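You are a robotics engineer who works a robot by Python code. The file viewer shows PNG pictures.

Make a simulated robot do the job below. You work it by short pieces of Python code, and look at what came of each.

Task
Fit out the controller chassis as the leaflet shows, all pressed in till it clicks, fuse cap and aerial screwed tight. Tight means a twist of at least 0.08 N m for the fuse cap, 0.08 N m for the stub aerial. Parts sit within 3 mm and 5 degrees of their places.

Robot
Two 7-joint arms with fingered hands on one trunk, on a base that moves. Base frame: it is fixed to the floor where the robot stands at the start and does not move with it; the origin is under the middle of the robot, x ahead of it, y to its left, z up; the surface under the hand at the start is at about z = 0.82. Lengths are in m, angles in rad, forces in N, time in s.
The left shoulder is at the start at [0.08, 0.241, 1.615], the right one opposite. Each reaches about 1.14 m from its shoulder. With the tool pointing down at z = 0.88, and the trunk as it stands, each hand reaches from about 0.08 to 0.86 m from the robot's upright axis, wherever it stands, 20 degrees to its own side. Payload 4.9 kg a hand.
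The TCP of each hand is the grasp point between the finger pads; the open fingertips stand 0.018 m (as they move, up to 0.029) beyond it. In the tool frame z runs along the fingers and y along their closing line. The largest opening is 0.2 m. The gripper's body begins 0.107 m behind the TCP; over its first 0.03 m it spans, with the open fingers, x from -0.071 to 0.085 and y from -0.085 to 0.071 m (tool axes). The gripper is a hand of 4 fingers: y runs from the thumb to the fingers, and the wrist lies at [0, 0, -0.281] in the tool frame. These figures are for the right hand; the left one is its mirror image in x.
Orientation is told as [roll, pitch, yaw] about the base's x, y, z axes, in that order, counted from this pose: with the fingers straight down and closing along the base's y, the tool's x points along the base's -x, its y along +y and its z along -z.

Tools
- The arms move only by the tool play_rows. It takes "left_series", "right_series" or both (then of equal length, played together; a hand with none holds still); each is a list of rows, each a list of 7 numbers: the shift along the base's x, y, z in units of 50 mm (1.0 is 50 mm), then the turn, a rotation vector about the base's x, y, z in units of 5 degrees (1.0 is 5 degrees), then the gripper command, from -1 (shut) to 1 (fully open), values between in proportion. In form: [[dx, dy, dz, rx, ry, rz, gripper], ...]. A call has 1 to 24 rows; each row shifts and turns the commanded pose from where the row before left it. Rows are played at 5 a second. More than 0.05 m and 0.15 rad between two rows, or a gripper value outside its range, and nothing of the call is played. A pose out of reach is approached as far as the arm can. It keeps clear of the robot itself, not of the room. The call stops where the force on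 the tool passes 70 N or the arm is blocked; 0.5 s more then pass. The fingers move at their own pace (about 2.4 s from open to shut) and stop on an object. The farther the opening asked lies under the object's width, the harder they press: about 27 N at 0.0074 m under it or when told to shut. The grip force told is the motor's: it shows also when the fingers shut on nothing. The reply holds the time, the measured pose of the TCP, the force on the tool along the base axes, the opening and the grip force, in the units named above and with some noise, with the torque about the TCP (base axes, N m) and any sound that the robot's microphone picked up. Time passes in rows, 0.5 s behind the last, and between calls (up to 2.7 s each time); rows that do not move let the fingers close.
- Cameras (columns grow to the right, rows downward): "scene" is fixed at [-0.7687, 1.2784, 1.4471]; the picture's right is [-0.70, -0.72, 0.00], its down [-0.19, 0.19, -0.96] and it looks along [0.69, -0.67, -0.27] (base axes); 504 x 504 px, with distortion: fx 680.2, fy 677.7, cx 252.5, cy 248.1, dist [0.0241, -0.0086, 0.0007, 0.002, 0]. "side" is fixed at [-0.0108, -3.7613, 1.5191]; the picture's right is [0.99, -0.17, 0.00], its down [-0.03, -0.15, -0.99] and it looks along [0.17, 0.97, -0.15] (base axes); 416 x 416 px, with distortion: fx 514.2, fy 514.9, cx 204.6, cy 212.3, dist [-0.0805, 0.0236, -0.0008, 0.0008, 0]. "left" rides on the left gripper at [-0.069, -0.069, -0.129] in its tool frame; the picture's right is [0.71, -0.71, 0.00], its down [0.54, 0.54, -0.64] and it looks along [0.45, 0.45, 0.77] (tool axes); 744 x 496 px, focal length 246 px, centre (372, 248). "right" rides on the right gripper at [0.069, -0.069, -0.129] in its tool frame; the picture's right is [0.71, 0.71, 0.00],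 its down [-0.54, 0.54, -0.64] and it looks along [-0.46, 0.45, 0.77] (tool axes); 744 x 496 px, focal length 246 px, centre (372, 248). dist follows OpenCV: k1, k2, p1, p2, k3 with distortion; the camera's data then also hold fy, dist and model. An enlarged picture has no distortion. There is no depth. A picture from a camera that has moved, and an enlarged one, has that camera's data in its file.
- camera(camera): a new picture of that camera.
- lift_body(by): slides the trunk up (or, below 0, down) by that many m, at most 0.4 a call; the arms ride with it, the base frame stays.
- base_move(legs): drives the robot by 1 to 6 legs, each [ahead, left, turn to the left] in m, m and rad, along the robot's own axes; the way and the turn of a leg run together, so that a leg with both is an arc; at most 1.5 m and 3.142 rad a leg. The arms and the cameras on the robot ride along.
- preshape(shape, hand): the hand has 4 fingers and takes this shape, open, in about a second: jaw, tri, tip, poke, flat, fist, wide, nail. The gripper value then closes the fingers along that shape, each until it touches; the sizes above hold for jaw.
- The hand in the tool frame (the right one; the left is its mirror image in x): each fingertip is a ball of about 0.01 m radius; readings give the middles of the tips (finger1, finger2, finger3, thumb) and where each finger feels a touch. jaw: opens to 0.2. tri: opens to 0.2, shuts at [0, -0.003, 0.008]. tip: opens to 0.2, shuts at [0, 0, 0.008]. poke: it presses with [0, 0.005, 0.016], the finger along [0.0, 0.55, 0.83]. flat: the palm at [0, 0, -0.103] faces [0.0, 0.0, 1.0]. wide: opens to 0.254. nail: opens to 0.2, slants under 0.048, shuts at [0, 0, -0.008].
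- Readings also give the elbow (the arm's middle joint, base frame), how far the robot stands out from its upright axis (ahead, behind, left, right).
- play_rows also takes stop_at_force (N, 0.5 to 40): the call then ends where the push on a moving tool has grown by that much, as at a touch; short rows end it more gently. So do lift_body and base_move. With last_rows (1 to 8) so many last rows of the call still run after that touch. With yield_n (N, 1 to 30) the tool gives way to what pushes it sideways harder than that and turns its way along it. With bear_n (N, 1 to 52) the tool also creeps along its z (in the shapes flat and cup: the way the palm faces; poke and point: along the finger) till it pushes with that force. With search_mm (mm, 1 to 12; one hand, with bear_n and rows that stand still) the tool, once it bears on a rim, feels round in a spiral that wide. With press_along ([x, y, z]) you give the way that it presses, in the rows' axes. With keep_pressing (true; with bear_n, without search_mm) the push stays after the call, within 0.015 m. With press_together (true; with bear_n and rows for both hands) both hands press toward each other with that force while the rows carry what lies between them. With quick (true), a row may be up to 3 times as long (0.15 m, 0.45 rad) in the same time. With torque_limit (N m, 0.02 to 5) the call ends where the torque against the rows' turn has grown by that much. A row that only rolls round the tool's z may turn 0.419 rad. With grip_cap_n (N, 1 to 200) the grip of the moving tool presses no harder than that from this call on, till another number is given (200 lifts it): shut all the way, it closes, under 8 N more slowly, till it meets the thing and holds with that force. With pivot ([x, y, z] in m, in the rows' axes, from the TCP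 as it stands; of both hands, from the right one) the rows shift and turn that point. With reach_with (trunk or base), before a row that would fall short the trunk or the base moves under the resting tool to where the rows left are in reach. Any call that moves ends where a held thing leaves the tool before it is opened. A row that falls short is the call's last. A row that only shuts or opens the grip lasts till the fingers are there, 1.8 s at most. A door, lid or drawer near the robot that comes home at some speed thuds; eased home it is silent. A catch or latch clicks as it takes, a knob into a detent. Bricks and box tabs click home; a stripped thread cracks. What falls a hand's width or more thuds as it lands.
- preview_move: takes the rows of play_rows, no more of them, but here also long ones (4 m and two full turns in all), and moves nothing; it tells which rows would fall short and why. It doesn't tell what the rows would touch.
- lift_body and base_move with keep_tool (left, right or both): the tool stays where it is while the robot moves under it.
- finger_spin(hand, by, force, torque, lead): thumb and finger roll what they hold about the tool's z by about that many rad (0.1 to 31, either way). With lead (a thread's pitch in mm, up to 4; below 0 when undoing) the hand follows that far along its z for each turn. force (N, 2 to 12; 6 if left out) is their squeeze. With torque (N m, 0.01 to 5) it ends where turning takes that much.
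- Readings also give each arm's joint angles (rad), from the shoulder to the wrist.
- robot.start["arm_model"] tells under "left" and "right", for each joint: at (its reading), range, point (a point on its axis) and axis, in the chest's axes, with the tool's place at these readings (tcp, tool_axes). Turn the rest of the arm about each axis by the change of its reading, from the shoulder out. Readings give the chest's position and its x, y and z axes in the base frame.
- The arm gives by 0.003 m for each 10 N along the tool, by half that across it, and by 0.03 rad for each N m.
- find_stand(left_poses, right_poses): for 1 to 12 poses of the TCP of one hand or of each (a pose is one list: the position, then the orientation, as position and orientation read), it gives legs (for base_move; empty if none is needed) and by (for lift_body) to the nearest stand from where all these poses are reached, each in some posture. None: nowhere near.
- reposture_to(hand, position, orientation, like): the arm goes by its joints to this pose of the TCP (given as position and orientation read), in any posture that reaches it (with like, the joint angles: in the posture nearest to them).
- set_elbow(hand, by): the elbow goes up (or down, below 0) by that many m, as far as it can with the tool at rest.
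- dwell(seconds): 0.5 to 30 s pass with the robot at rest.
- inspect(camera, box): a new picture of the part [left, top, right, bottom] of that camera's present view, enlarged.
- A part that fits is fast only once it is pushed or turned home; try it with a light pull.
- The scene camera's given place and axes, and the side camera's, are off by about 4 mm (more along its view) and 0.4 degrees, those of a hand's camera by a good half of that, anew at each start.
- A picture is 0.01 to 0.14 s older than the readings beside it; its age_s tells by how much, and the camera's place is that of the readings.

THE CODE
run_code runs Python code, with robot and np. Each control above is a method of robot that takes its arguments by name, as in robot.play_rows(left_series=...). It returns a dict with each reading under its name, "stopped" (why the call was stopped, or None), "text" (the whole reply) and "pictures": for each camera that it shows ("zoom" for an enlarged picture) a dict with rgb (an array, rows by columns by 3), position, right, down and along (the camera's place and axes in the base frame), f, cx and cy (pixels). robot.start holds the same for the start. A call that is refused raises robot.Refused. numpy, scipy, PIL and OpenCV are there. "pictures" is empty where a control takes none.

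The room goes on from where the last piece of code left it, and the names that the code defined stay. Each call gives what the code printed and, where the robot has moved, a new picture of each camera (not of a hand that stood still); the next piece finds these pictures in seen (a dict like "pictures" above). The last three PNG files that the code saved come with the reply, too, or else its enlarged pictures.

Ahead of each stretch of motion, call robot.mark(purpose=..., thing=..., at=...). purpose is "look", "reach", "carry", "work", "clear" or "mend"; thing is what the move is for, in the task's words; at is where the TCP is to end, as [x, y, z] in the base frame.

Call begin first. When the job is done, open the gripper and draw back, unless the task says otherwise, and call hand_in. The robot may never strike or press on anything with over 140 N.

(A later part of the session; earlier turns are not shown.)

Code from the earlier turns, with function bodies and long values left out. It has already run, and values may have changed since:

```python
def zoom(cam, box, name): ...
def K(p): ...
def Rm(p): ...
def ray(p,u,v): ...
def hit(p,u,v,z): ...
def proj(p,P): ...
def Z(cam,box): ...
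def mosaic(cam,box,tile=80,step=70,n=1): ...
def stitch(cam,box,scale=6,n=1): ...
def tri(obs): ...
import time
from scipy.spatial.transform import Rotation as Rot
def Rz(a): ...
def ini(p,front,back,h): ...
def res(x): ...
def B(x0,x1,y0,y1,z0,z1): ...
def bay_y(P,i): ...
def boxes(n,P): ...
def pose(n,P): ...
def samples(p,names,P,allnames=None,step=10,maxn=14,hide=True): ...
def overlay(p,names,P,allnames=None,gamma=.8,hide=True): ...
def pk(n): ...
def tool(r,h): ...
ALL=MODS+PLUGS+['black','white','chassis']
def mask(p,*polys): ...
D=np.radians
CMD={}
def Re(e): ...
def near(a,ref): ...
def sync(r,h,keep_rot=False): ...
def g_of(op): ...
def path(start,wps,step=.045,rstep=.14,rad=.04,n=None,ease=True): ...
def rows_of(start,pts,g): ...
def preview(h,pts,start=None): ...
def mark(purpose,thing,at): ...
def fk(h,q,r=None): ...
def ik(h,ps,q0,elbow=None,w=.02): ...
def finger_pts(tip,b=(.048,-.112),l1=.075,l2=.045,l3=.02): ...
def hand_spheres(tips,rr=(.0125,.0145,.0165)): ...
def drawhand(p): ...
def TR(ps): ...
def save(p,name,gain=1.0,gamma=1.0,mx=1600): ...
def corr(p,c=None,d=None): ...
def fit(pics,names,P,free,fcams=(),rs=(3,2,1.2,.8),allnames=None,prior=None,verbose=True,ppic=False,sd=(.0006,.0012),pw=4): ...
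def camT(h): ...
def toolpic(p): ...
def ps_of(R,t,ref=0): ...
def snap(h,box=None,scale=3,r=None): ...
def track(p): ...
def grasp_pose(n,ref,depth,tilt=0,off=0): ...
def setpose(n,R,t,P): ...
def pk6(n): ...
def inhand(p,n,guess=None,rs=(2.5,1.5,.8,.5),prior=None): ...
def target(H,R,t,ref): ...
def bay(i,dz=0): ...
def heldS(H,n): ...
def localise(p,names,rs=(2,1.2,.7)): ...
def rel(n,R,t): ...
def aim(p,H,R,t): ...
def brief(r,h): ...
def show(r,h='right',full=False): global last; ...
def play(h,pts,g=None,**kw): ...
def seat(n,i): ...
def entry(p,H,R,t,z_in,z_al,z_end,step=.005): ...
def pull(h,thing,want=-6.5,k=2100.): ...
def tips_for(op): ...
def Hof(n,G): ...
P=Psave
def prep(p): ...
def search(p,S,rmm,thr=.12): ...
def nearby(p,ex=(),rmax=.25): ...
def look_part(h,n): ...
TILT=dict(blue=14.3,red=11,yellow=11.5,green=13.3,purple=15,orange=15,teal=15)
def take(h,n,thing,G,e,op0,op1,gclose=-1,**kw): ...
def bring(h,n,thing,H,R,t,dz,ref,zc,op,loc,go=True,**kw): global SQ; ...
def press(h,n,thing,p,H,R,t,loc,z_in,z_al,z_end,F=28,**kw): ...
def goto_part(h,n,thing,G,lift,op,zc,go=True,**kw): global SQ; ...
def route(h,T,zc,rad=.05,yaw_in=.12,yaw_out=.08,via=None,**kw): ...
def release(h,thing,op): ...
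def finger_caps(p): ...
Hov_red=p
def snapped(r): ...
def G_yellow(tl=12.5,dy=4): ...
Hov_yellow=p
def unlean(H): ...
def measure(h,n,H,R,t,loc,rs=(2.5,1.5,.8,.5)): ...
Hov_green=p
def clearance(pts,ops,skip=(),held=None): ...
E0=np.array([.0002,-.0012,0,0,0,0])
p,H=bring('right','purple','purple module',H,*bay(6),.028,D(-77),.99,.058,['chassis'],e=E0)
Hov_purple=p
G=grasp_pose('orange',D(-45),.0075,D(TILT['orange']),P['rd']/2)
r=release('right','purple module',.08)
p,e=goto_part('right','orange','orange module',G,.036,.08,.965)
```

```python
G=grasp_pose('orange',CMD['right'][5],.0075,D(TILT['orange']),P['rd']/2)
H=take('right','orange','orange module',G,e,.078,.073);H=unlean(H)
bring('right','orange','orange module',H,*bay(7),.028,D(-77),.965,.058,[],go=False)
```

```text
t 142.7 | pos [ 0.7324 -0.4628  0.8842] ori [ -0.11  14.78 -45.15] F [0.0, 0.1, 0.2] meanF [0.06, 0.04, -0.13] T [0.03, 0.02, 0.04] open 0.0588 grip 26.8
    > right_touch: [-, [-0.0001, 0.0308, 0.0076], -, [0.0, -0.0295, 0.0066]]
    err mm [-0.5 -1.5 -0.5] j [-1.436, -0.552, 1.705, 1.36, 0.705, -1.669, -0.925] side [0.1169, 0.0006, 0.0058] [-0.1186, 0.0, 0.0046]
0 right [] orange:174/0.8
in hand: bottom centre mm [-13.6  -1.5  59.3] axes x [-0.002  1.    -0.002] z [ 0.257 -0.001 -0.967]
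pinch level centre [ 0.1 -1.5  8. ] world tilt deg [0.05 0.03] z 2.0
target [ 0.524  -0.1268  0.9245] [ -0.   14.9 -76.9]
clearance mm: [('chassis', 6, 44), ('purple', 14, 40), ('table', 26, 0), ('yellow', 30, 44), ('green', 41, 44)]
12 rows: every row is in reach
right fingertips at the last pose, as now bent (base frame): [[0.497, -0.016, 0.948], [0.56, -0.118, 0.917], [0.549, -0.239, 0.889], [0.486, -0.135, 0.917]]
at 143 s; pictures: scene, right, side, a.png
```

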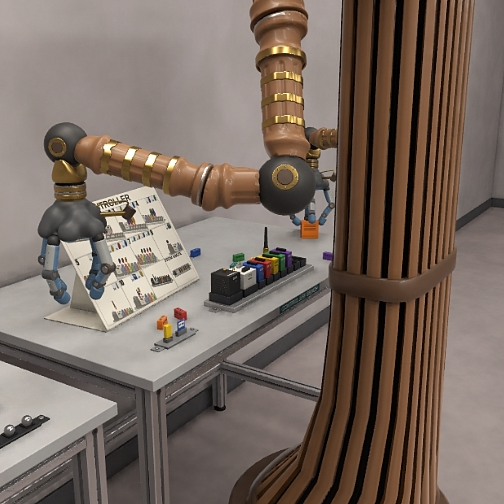

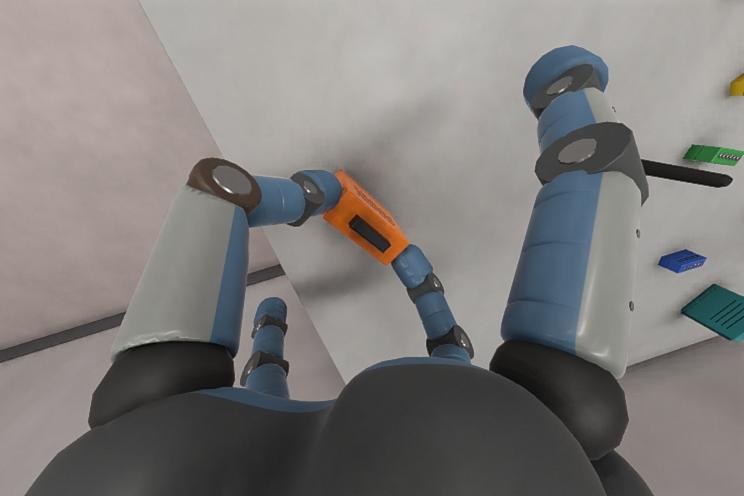

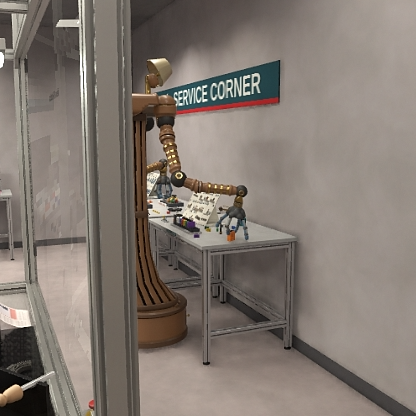

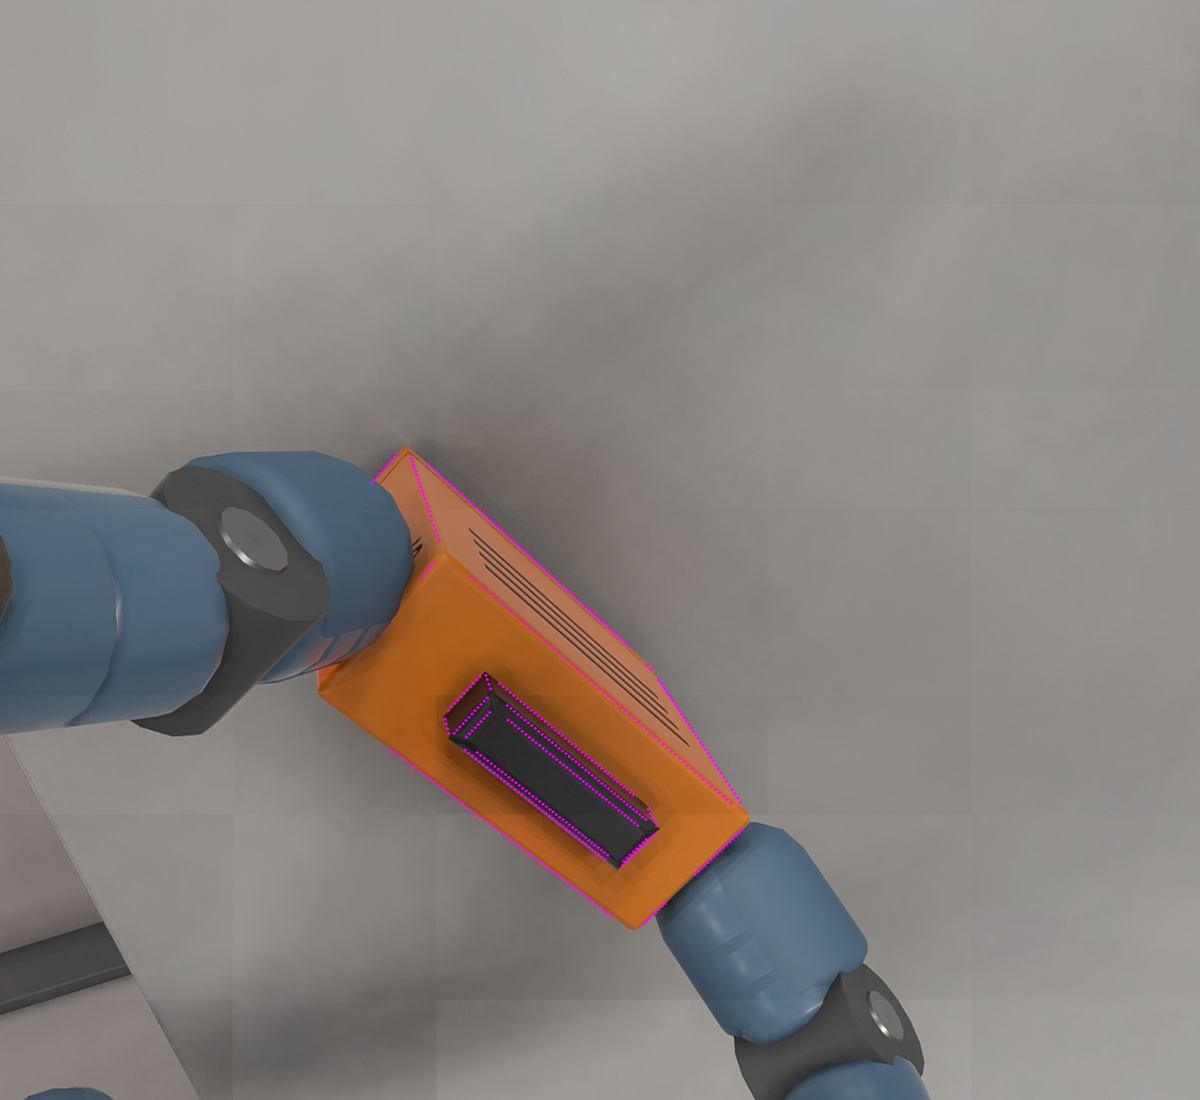

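```python
E0=np.array([0,-.0018,0,0,0,0])
p,H=bring('right','orange','orange module',H,*bay(7),.028,D(-77),.97,.058,['chassis'],e=E0)
```

```text
target [ 0.524  -0.1268  0.9245] [ -0.   14.9 -76.9]
clearance mm: [('chassis', 6, 48), ('purple', 12, 44), ('table', 25, 0), ('yellow', 30, 48), ('green', 42, 48)]
t 146.4 | pos [ 0.5231 -0.1256  0.923 ] ori [ -0.06  14.61 -76.55] F [0.2, 0.4, -1.4] meanF None T [0.01, 0.02, 0.01] open 0.0588 grip 27.4
    > right_touch: [-, [0.0003, 0.031, 0.0079], -, [0.0003, -0.0304, 0.0071]]
    err mm [-0.9 -0.6 -1.5] j [-0.688, -0.663, 0.429, 2.178, 0.501, -1.484, 0.311] side [0.1171, 0.0003, 0.0059] [-0.1158, 0.0, 0.0065]
0 right [-0.1  0.6 -0.5  0.   0.2 -0.3] chassis:285/0.3
tracking error by picture mm [-0.1 -1.3 -0.6] deg [-0.18 -0.31  0.39]
0 right [-0.1  0.6 -0.5  0.   0.2 -0.3] orange:168/1.0
in hand: bottom centre mm [-14.   -1.4  59.5] axes x [-0.  1. -0.] z [ 0.255  0.    -0.967]
orange offset in seat frame mm [-0.1 -0.2 27.2] deg [-0.25  0.17  0.58]
at 146 s; pictures: scene, right, side, a.png
```

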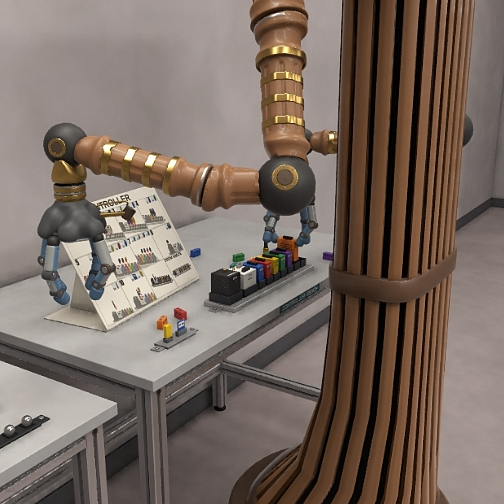

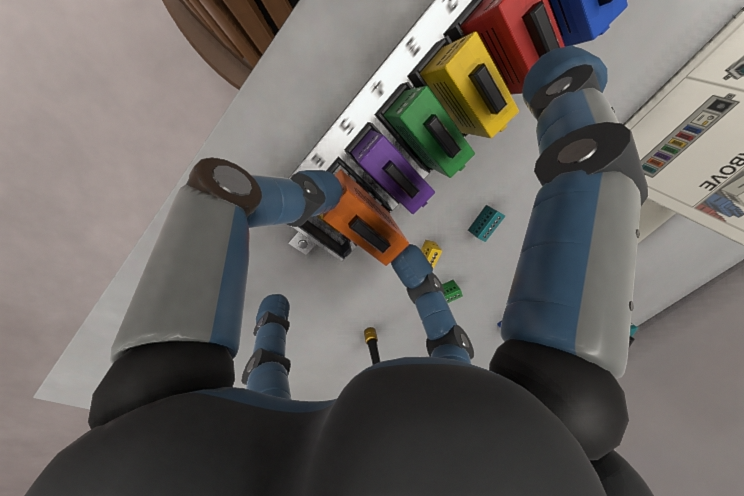

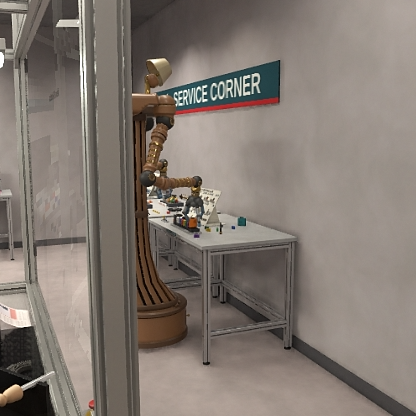

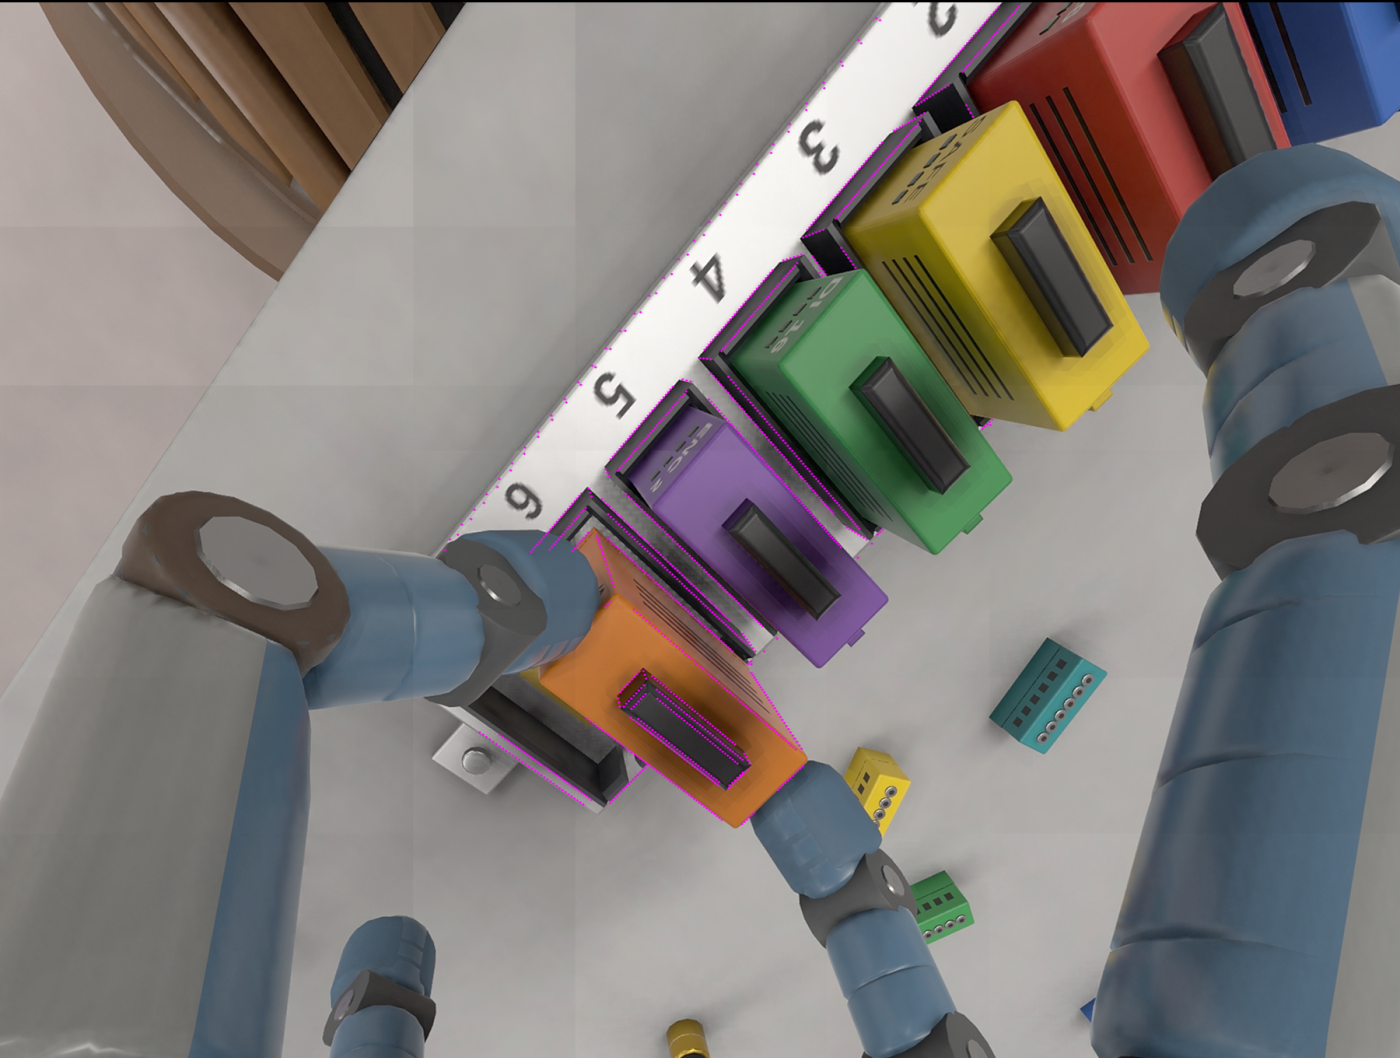

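```python
Hov_orange=p
r=press('right','orange','orange module',p,H,*bay(7),[],.0235,.012,-.007)
assert snapped(r)
r=pull('right','orange module',-5.5,k=2300)
seat('orange',7)
G=grasp_pose('teal',D(-118),.0075,D(TILT['teal']),P['rd']/2)
goto_part('right','teal','teal module',G,.036,.08,.985,go=False,via=(.82,-.08,.7))
```

```text
t 148.6 | pos [ 0.5226 -0.1263  0.8954] ori [  0.11  14.9  -77.35] F [-0.8, -0.1, 14.9] meanF None T [-0.01, 0.17, 0.0] open 0.0596 grip 26.9
    > right_touch: [-, [0.0019, 0.0315, 0.0076], -, [0.0004, -0.0294, 0.0068]]
    > heard: snap
    err mm [-1.3 -1.1  5. ] j [-0.675, -0.656, 0.41, 2.107, 0.497, -1.414, 0.293] side [0.1171, 0.0003, 0.0059] [-0.1158, 0.0, 0.0065]
t 149.4 | pos [ 0.5234 -0.1261  0.8975] ori [  0.17  14.73 -77.18] F [0.8, 0.2, -6.9] meanF [1.32, 0.21, -6.02] T [-0.02, -0.02, 0.1] open 0.058 grip 27.0
    > right_touch: [-, [0.0007, 0.0309, 0.0071], -, [0.0007, -0.0305, 0.0076]]
    err mm [-0.5 -0.9 -1.7] j [-0.674, -0.658, 0.408, 2.115, 0.492, -1.419, 0.293] side [0.115, 0.0, 0.0068] [-0.1158, 0.0, 0.0065]
clearance mm: [('orange', 14, 0), ('teal', 22, 56), ('purple', 22, 0), ('aerial', 37, 24), ('pblue', 42, 56)]
15 rows: every row is in reach
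right fingertips at the last pose, as now bent (base frame): [[0.988, 0.179, 0.941], [0.972, 0.064, 0.912], [0.886, -0.019, 0.882], [0.906, 0.097, 0.912]]
at 149 s; pictures: scene, right, side
```

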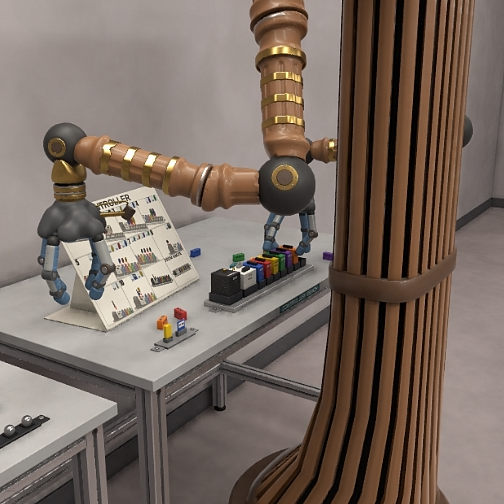

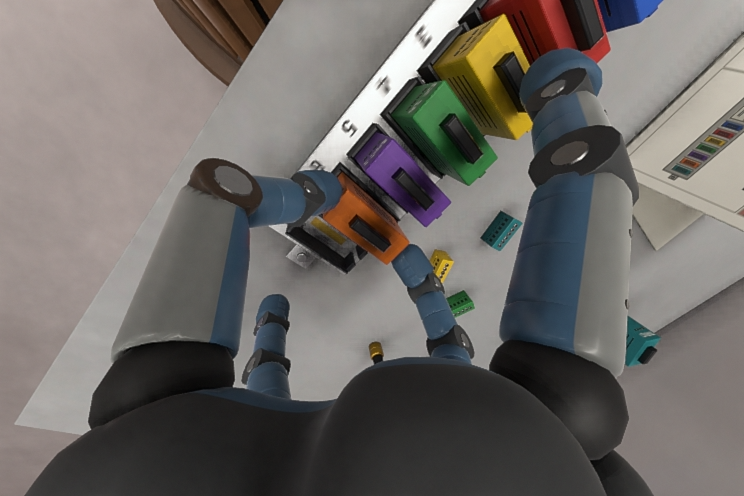

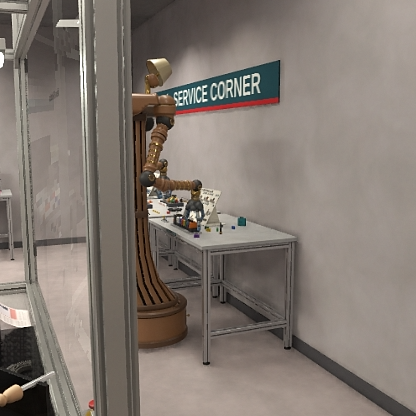

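```python
r=release('right','orange module',.08)
p,e=goto_part('right','teal','teal module',G,.036,.08,.985,via=(.82,-.08,.7))
```

```text
t 151.9 | pos [ 0.5231 -0.1261  0.898 ] ori [  0.17  14.73 -77.23] F [0.2, 0.2, 0.3] meanF None T [0.0, -0.02, 0.03] open 0.0802 grip 0.1
    err mm [-0.8 -0.9 -0.6] j [-0.672, -0.658, 0.408, 2.117, 0.492, -1.417, 0.295] side [0.1446, -0.0001, -0.0113] [-0.1449, -0.0007, -0.0123]
clearance mm: [('orange', 13, 0), ('purple', 22, 0), ('teal', 22, 56), ('aerial', 37, 24), ('pblue', 42, 56)]
t 155.7 | pos [0.9378 0.079  0.919 ] ori [   0.11   14.78 -117.28] F [-0.4, -1.0, -0.3] meanF None T [0.03, -0.01, 0.01] open 0.0803 grip 0.1
    err mm [ 0.3 -1.1 -0.7] j [-0.593, 0.445, 0.71, 1.236, -0.072, -1.429, 0.609] side [0.1461, 0.0001, -0.0126] [-0.1441, 0.0001, -0.0103]
0 right [ 0.  -0.1 -0.4  0.2 -0.2 -1. ] teal:137/1.0
tracking error by picture mm [ 0.1 -0.6 -1.7] deg [ 0.13 -0.14  0.04]
0 right [ 0.  -0.1 -0.4  0.2 -0.2 -1. ] teal:134/0.7
part moved by [ 0.0804  0.1177 -1.477 ]
at 156 s; pictures: scene, right, side, a.png
```

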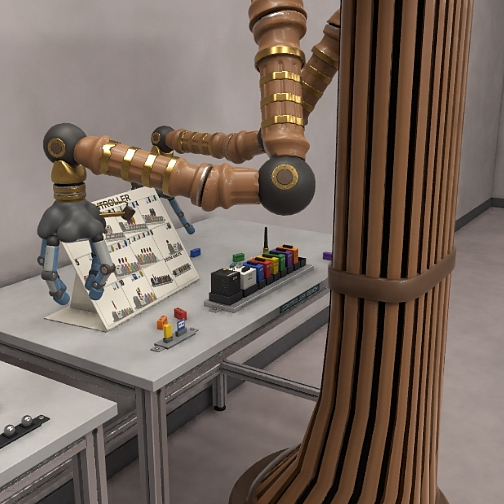

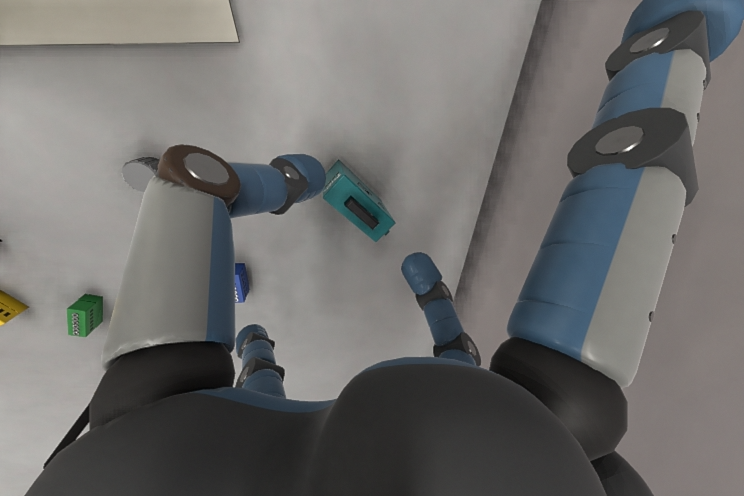

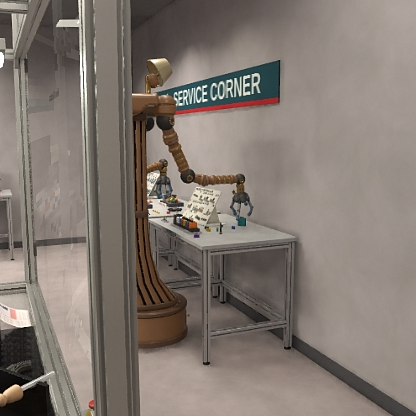

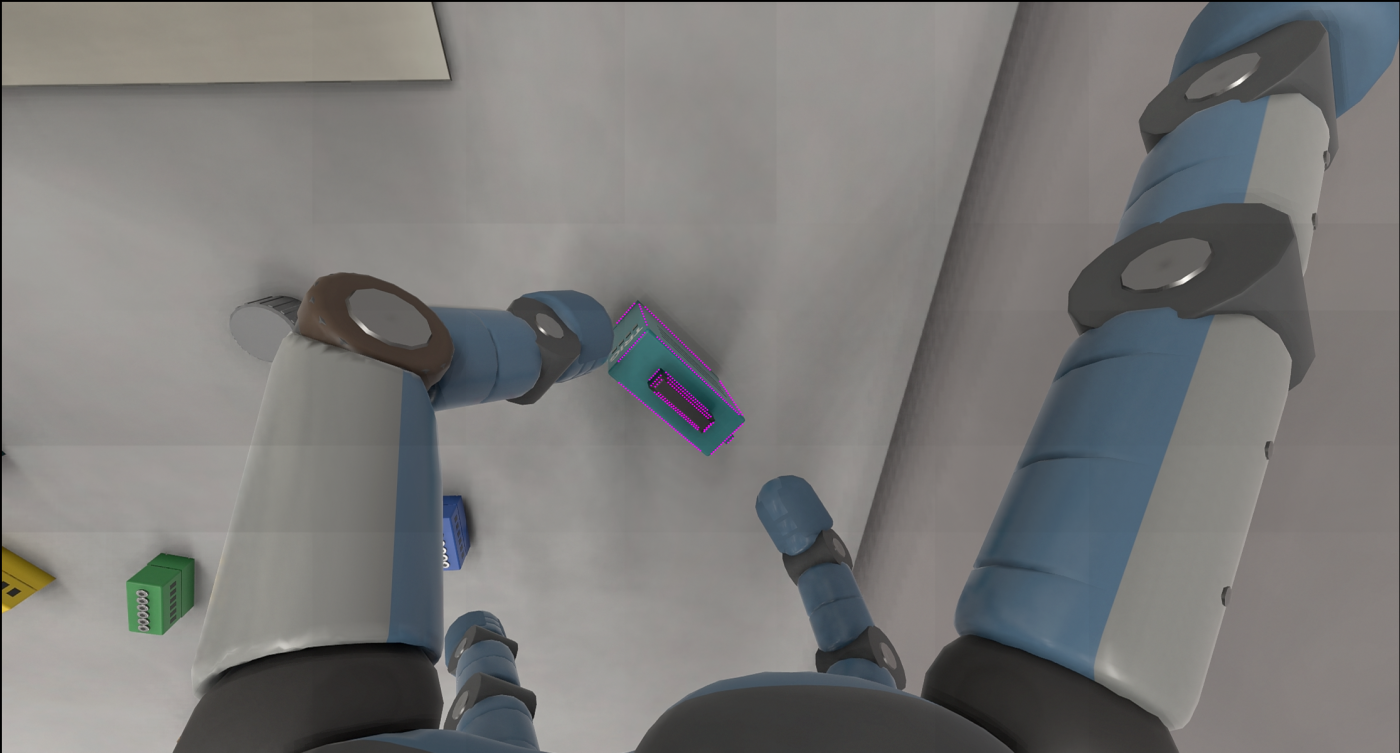

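```python
Rteal=p
G=grasp_pose('teal',CMD['right'][5],.0075,D(TILT['teal']),P['rd']/2)
SQ='both';clearance([G],.075)
H=take('right','teal','teal module',G,e,.078,.073);H=unlean(H)
bring('right','teal','teal module',H,*bay(8),.028,D(-77),.99,.058,[],go=False,via=(.82,-.08,.3))
```

```text
clearance mm: [('teal', 4, 0), ('pblue', 10, 0), ('table', 14, 0), ('leafstand', 84, 0), ('leaflet', 96, 0)]
t 158.0 | pos [0.9376 0.0788 0.8852] ori [   0.     14.67 -118.77] F [0.0, -0.1, 0.5] meanF [-0.16, 0.11, -0.15] T [0.0, -0.01, 0.0] open 0.0615 grip 26.7
    > right_touch: [-, [0.0003, 0.0322, 0.0061], -, [0.0001, -0.0299, 0.0071]]
    err mm [ 0.1 -2.  -0.3] j [-0.576, 0.452, 0.71, 1.143, -0.08, -1.342, 0.625] side [0.1293, -0.0007, -0.0002] [-0.129, -0.0003, -0.0002]
0 right [] teal:170/1.2
in hand: bottom centre mm [-10.8  -0.7  60.4] axes x [ 0.004  1.    -0.013] z [ 0.217 -0.014 -0.976]
pinch level centre [ 0.8 -1.5  8. ] world tilt deg [ 2.09 -0.76] z 2.0
target [ 0.5325 -0.1643  0.925 ] [ -0.   12.5 -77.2]
clearance mm: [('chassis', 6, 56), ('orange', 13, 51), ('green', 26, 56), ('table', 27, 0), ('pblue', 33, 0)]
15 rows: every row is in reach
right fingertips at the last pose, as now bent (base frame): [[0.503, -0.043, 0.952], [0.568, -0.156, 0.919], [0.56, -0.288, 0.897], [0.496, -0.172, 0.918]]
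at 158 s; pictures: scene, right, side, a.png
```

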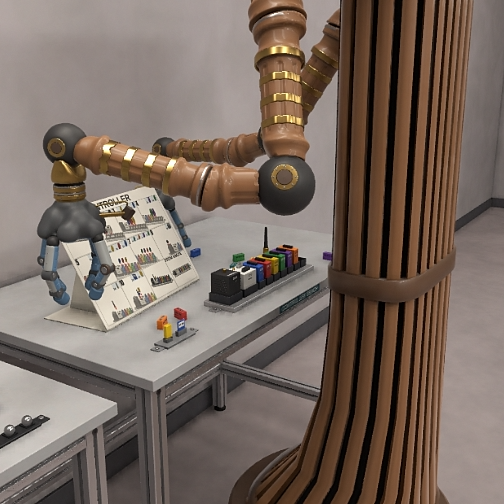

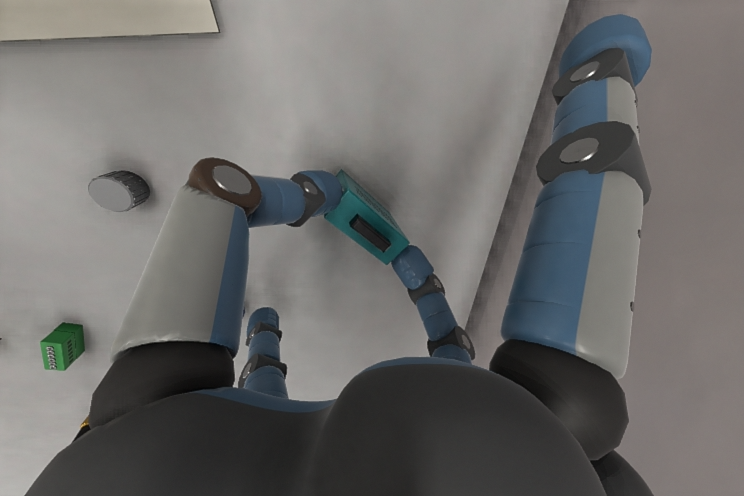

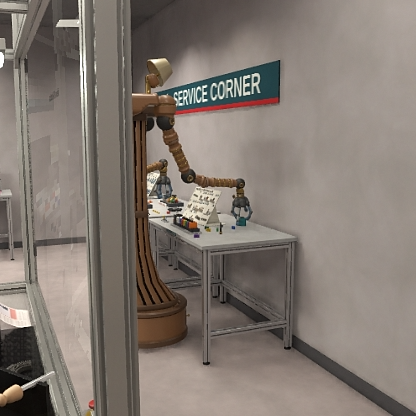

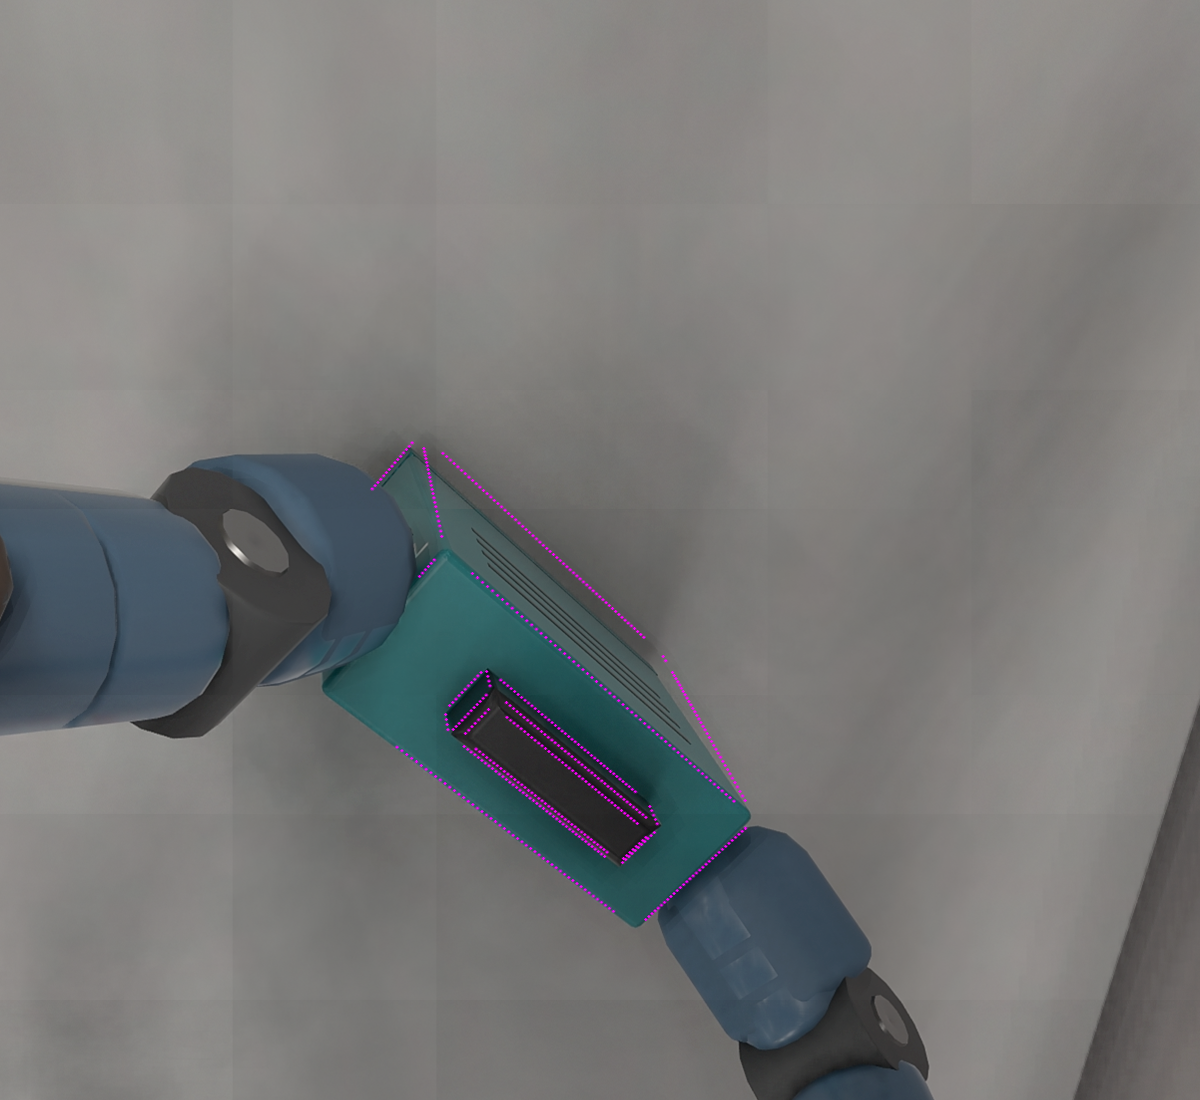

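```python
pt=snap('right',[200,60,560,340],5);Rcap=snap('right',[40,140,200,400],6)
for s in('.z','.r','.p'): P['teal'+s]=0.
H=inhand(pt,'teal',rs=(1.2,.7,.5),prior={'teal.r':.0005,'teal.p':.0005})
print('pinch level centre',((H[1]+H[0][:,2]*(H[1][2]-.008)/-H[0][2,2])*1000).round(1),(H[1][2]-.008)/-H[0][2,2],P['teal.z'])
save(overlay(pt,['teal'],P,ALL)[300:1200,500:1300],'a.png');save(Rcap['rgb'][:700],'b.png',1.1,.8)
```

```text
0 right [] teal:92/0.7
in hand: bottom centre mm [-11.4  -0.5  61.7] axes x [ 0.001  1.    -0.001] z [ 0.253 -0.001 -0.968]
pinch level centre [ 2.6 -0.6  8. ] 0.05552711697291423 0.0006305591291936171
at 158 s; pictures: a.png, b.png
```

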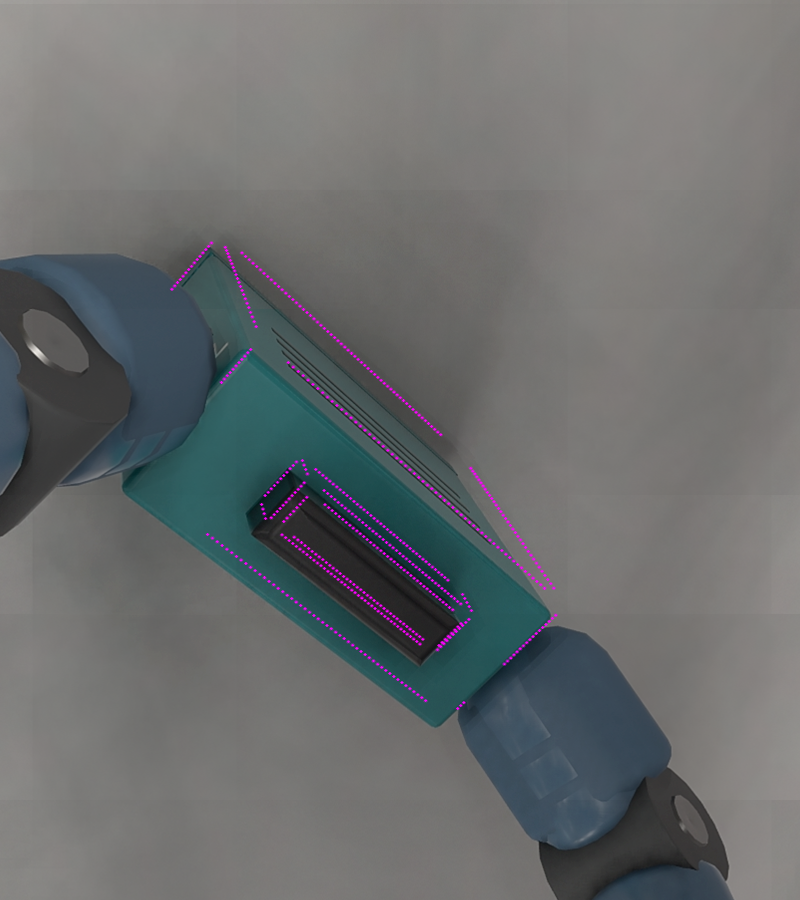

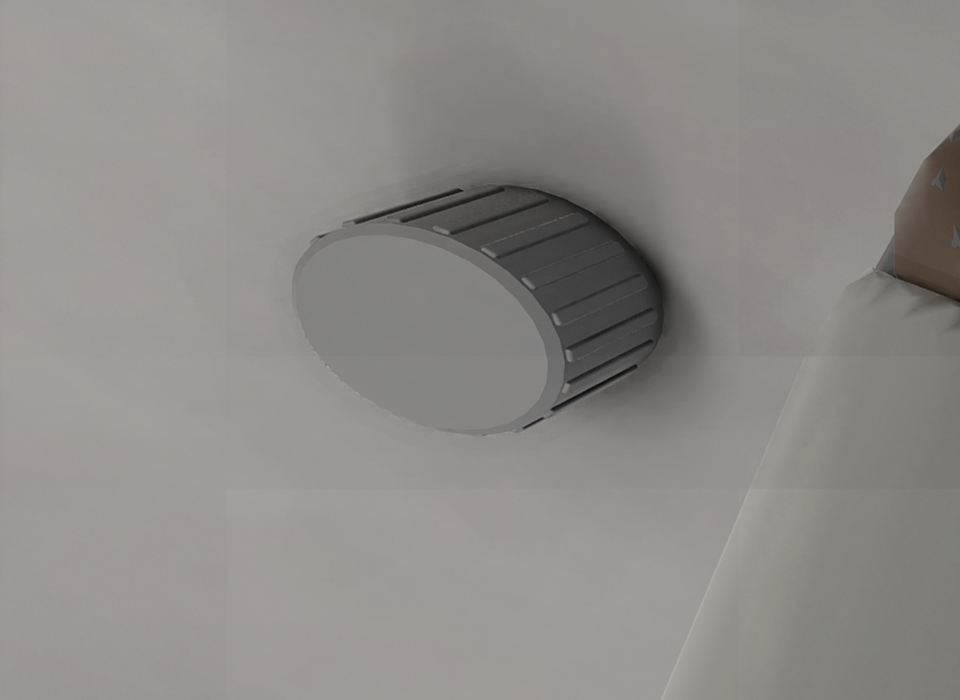

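```python
Rn=Rot.from_euler('y',D(14.7)).as_matrix()
H0=(np.array([[0,np.cos(D(14.7)),np.sin(D(14.7))],[1,0,0],[0,np.sin(D(14.7)),-np.cos(D(14.7))]]),np.array([-.0133,-.001,.0612]))
H=inhand(pt,'teal',H0,rs=(1.2,.7,.5),prior={'teal.r':.001,'teal.p':.001})
print('pinch level centre',((H[1]+H[0][:,2]*(H[1][2]-.008)/-H[0][2,2])*1000).round(1),(H[1][2]-.008)/-H[0][2,2],P['teal.z'])
save(overlay(pt,['teal'],P,ALL)[300:1200,500:1300],'b.png')
```

```text
0 right [] teal:165/0.9
in hand: bottom centre mm [-14.1  -0.5  61.2] axes x [-0.001  1.    -0.001] z [ 0.255 -0.001 -0.967]
pinch level centre [-0.  -0.5  8. ] 0.054980607902156156 0.0005022778145937559
at 158 s; pictures: b.png
```

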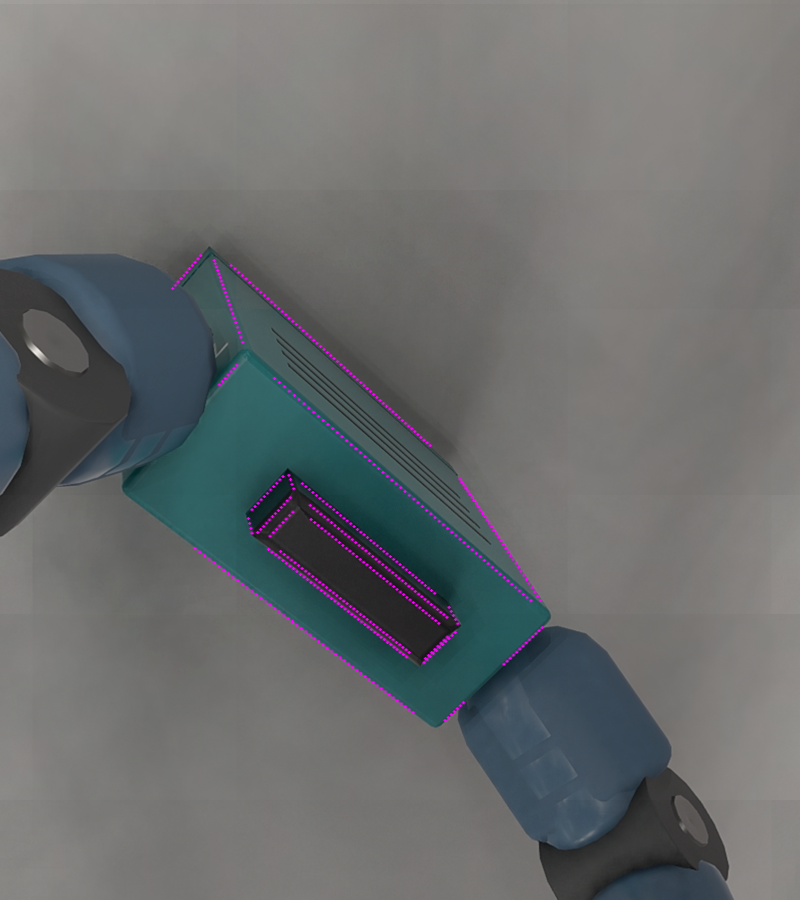

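```python
E0=np.array([0,-.0014,0,0,0,0])
p,H=bring('right','teal','teal module',H,*bay(8),.028,D(-77),.99,.058,['chassis'],via=(.82,-.08,.3),e=E0)
```

```text
target [ 0.5315 -0.164   0.9264] [ -0.   14.8 -77. ]
clearance mm: [('chassis', 6, 56), ('orange', 12, 51), ('table', 25, 0), ('green', 32, 56), ('aerial', 32, 32)]
t 161.4 | pos [ 0.5331 -0.164   0.9268] ori [  0.    14.9  -76.89] F [0.7, 0.4, -0.4] meanF None T [-0.03, -0.01, 0.01] open 0.0614 grip 27.3
    > right_touch: [-, [0.0002, 0.0318, 0.0056], -, [-0.0004, -0.0296, 0.0072]]
    err mm [ 1.6 -1.4  0.4] j [-0.62, -0.672, 0.489, 2.171, 0.553, -1.503, 0.199] side [0.1159, -0.0001, 0.0062] [-0.115, 0.0002, 0.0056]
0 right [ 0.2  0.6 -0.8  0.3  0.7 -0.5] chassis:241/0.4
tracking error by picture mm [ 1.7 -1.8 -1. ] deg [0.09 0.21 0.2 ]
0 right [ 0.2  0.6 -0.8  0.3  0.7 -0.5] teal:168/0.8
in hand: bottom centre mm [-14.2  -0.5  61. ] axes x [ 0.001  1.    -0.001] z [ 0.259 -0.001 -0.966]
teal offset in seat frame mm [ 1.6 -0.7 27.2] deg [-0.   -0.11  0.27]
at 161 s; pictures: scene, right, side, a.png
```

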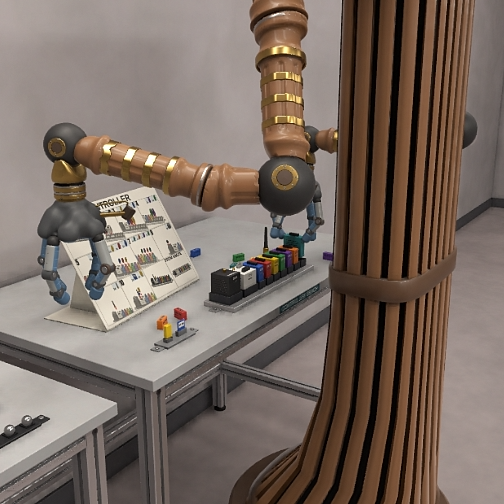

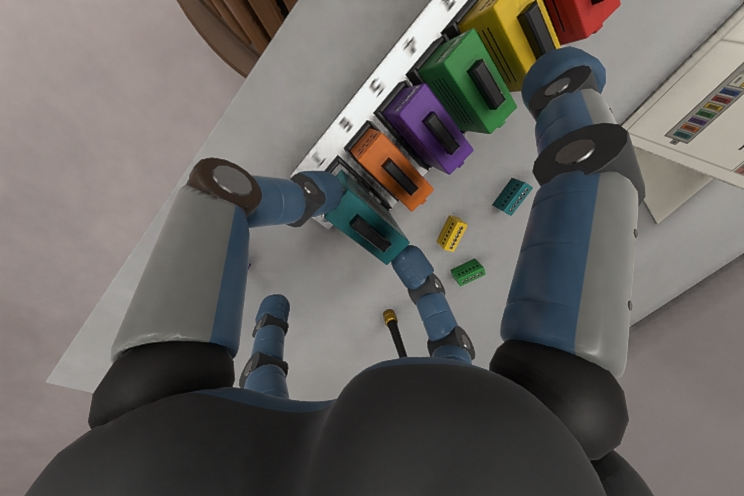

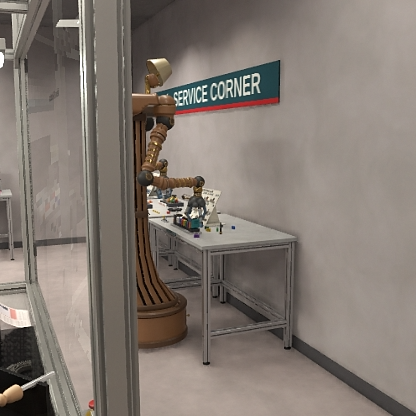

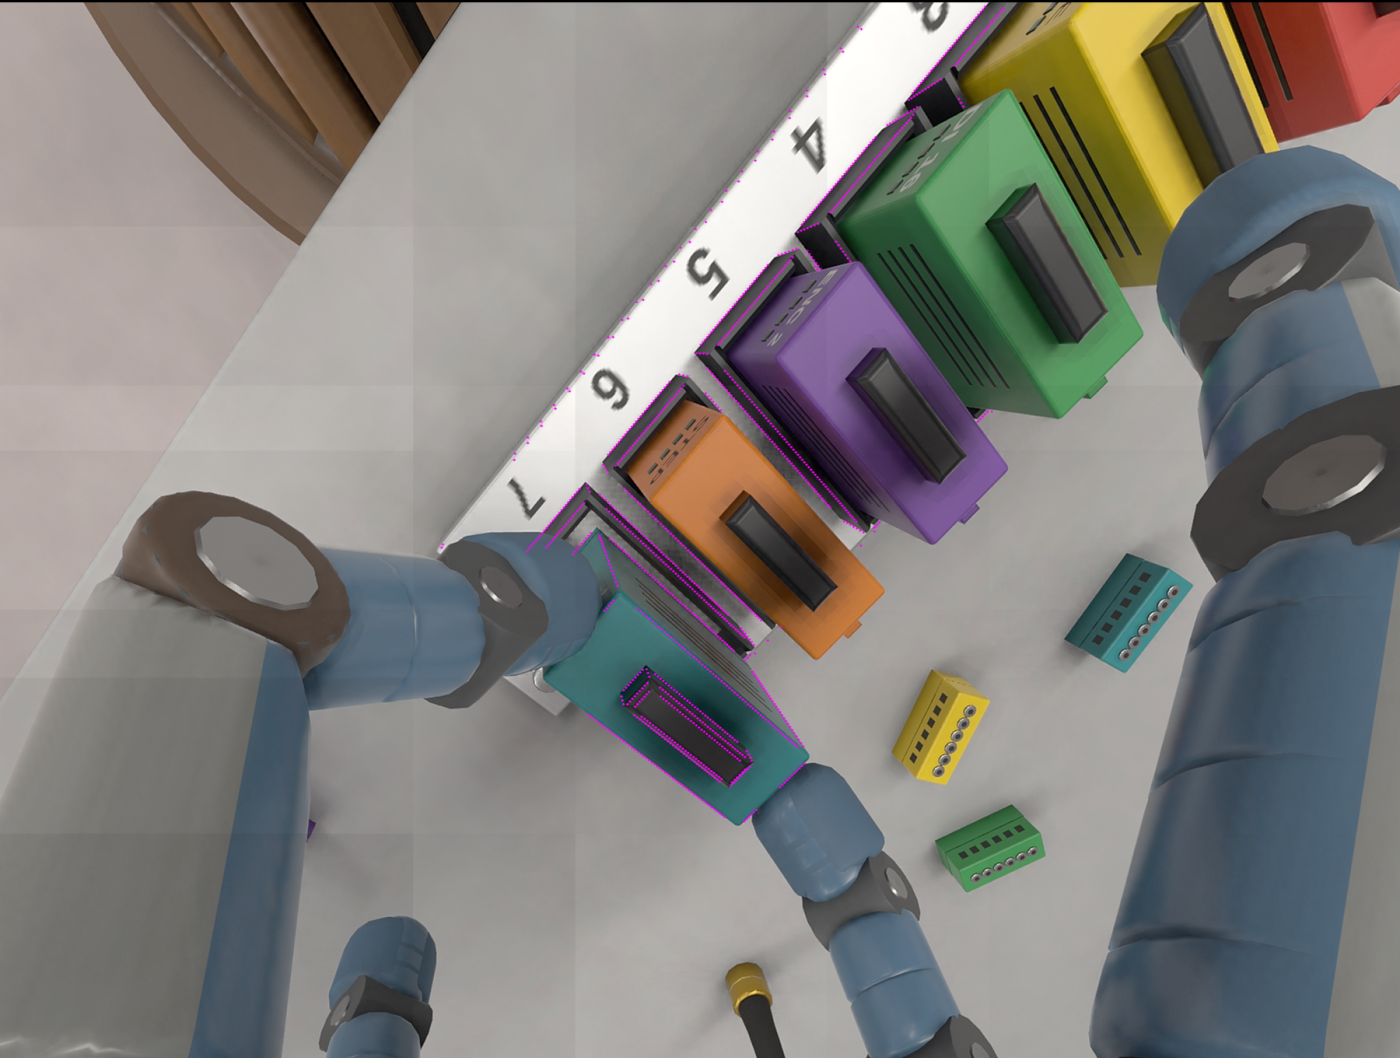

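```python
Hov_teal=p
r=press('right','teal','teal module',p,H,*bay(8),[],.0235,.012,-.007)
assert snapped(r)
r=pull('right','teal module',-5.5,k=2300)
seat('teal',8)
pz=snap('right',[150,0,600,340],4)
order=['black','white','blue','red','yellow','green','purple','orange','teal']
HV=[Hov_red,Hov_yellow,Hov_green,Hov_purple,Hov_orange,Hov_teal,pz]
for k,q in enumerate(HV):
    i=min(k+3,9);q['only']=['chassis']+order[:i]+['pyellow','pgreen','pteal']
    q['P']={n+'.x':5. for n in order[i+1:]}
    if i<9: q['P'][order[i]+'.z']=.014+.028
fr=sum([[n+s for s in('.x','.y','.z','.r','.p','.a')] for n in order[1:]],[])+sum([pk(n) for n in['pyellow','pgreen','pteal']],[])+['pL','pW','pH']
pri={n+s:.004 for n in order for s in('.r','.p','.a')};pri.update({n+s:.0004 for n in order for s in('.x','.y','.z')})
t0=time.time()
Q=fit(HV,['chassis']+order[1:]+['pyellow','pgreen','pteal'],P,fr,rs=(1,.6),ppic=True,allnames=ALL,prior=pri)
print(time.time()-t0)
for i,n in enumerate(order):
    R,t=pose(n,Q);Rb_,tb=bay(i);top=Rb_.T@(t+R[:,2]*.0618-tb)
    print(n,'top',(top*1000).round(1),np.degrees([Q[n+s] for s in('.r','.p','.a')]).round(2))
print({k:round(Q[k]*1000,2) for k in['pL','pW','pH']},[((Q[k]-P[k])*1000).round(1) for n in['pyellow','pgreen','pteal'] for k in pk(n)])
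```

```text
t 163.4 | pos [ 0.53   -0.1638  0.896 ] ori [ -0.17  14.73 -77.41] F [0.0, -1.6, 12.9] meanF None T [0.02, 0.06, -0.01] open 0.062 grip 27.0
    > right_touch: [-, [0.0005, 0.0315, 0.0057], -, [0.0003, -0.0287, 0.0062]]
    > heard: snap
    err mm [ 0.1 -1.6  3.8] j [-0.613, -0.661, 0.466, 2.1, 0.534, -1.447, 0.185] side [0.1159, -0.0001, 0.0062] [-0.115, 0.0002, 0.0056]
t 164.3 | pos [ 0.5302 -0.1627  0.8986] ori [ -0.17  14.61 -77.41] F [2.0, 1.1, -4.8] meanF [1.43, 1.33, -4.74] T [0.02, -0.1, 0.06] open 0.0615 grip 26.4
    > right_touch: [-, [0.0001, 0.0324, 0.0075], -, [-0.0002, -0.0294, 0.0053]]
    err mm [ 0.3 -0.5 -1.6] j [-0.611, -0.663, 0.464, 2.105, 0.532, -1.45, 0.187] side [0.1159, -0.0001, 0.0062] [-0.115, 0.0002, 0.0056]
0 right [-0.5  0.6 -0.  -0.7 -0.4 -0.7] chassis:278/0.5 white:187/0.9 blue:118/1.0 pyellow:41/0.2 pgreen:4/0.4 pteal:26/0.3
1 right [-0.2 -0.3 -0.8  0.3  0.1 -1. ] chassis:282/0.4 white:172/0.7 blue:125/1.1 red:150/1.0 pyellow:49/0.2 pgreen:16/0.1
2 right [ 0.3 -0.1 -0.2  0.1  0.2 -0.3] chassis:304/0.4 white:63/1.5 blue:138/1.0 red:165/0.9 yellow:138/0.9 pyellow:44/0.2 pgreen:35/0.2 pteal:40/0.2
3 right [-1.  -0.4  0.8  0.2 -0.7 -0.7] chassis:310/0.4 white:5/2.8 blue:64/2.2 red:192/1.0 yellow:176/1.1 green:156/0.9 pteal:58/0.2
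4 right [-0.1  0.5 -0.5 -0.3  0.4 -0.1] chassis:272/0.4 blue:6/1.7 red:119/1.1 yellow:190/0.8 green:175/0.9 purple:158/0.7 pyellow:36/0.3 pgreen:28/0.3 pteal:42/0.4
5 right [ 0.3  0.7 -1.2 -0.2  0.8 -0.2] chassis:244/0.6 red:18/0.5 yellow:122/0.5 green:191/0.7 purple:175/0.9 orange:146/0.7 pyellow:59/0.5 pgreen:45/0.3 pteal:20/0.2
6 right [-0.6 -0.5  0.4  0.6 -0.8 -0.1] chassis:188/1.2 yellow:70/1.3 green:118/0.7 purple:171/1.1 orange:142/0.8 teal:137/0.8 pyellow:65/0.7 pgreen:23/0.6
22.866394996643066
black top [ 0.   0.  61.8] [0. 0. 0.]
white top [-0.8 -0.1 62.2] [ 0.12 -0.49 -0.02]
blue top [ 0.2  0.6 62.1] [ 0.11  0.17 -0.05]
red top [-0.1  0.2 62.2] [-0.29 -0.12 -0.31]
yellow top [ 0.1 -0.7 61.9] [0.49 0.07 0.3 ]
green top [-0.1  0.  62.2] [-0.3  -0.01  0.19]
purple top [-0.   0.2 62.4] [-0.48  0.08  0.39]
orange top [-0.2  0.1 62.3] [-0.23  0.02  0.28]
teal top [ 0.3  0.5 62.2] [0.06 0.02 0.28]
{'pL': np.float64(35.92), 'pW': np.float64(14.03), 'pH': np.float64(22.02)} [np.float64(-0.4), np.float64(0.2), np.float64(0.7), np.float64(-0.4), np.float64(0.1), np.float64(10.7), np.float64(-0.4), np.float64(-0.1), np.float64(-0.1)]
at 164 s; pictures: scene, right, side, 772_zoom.png, 773_zoom.png, 774_zoom.png
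```

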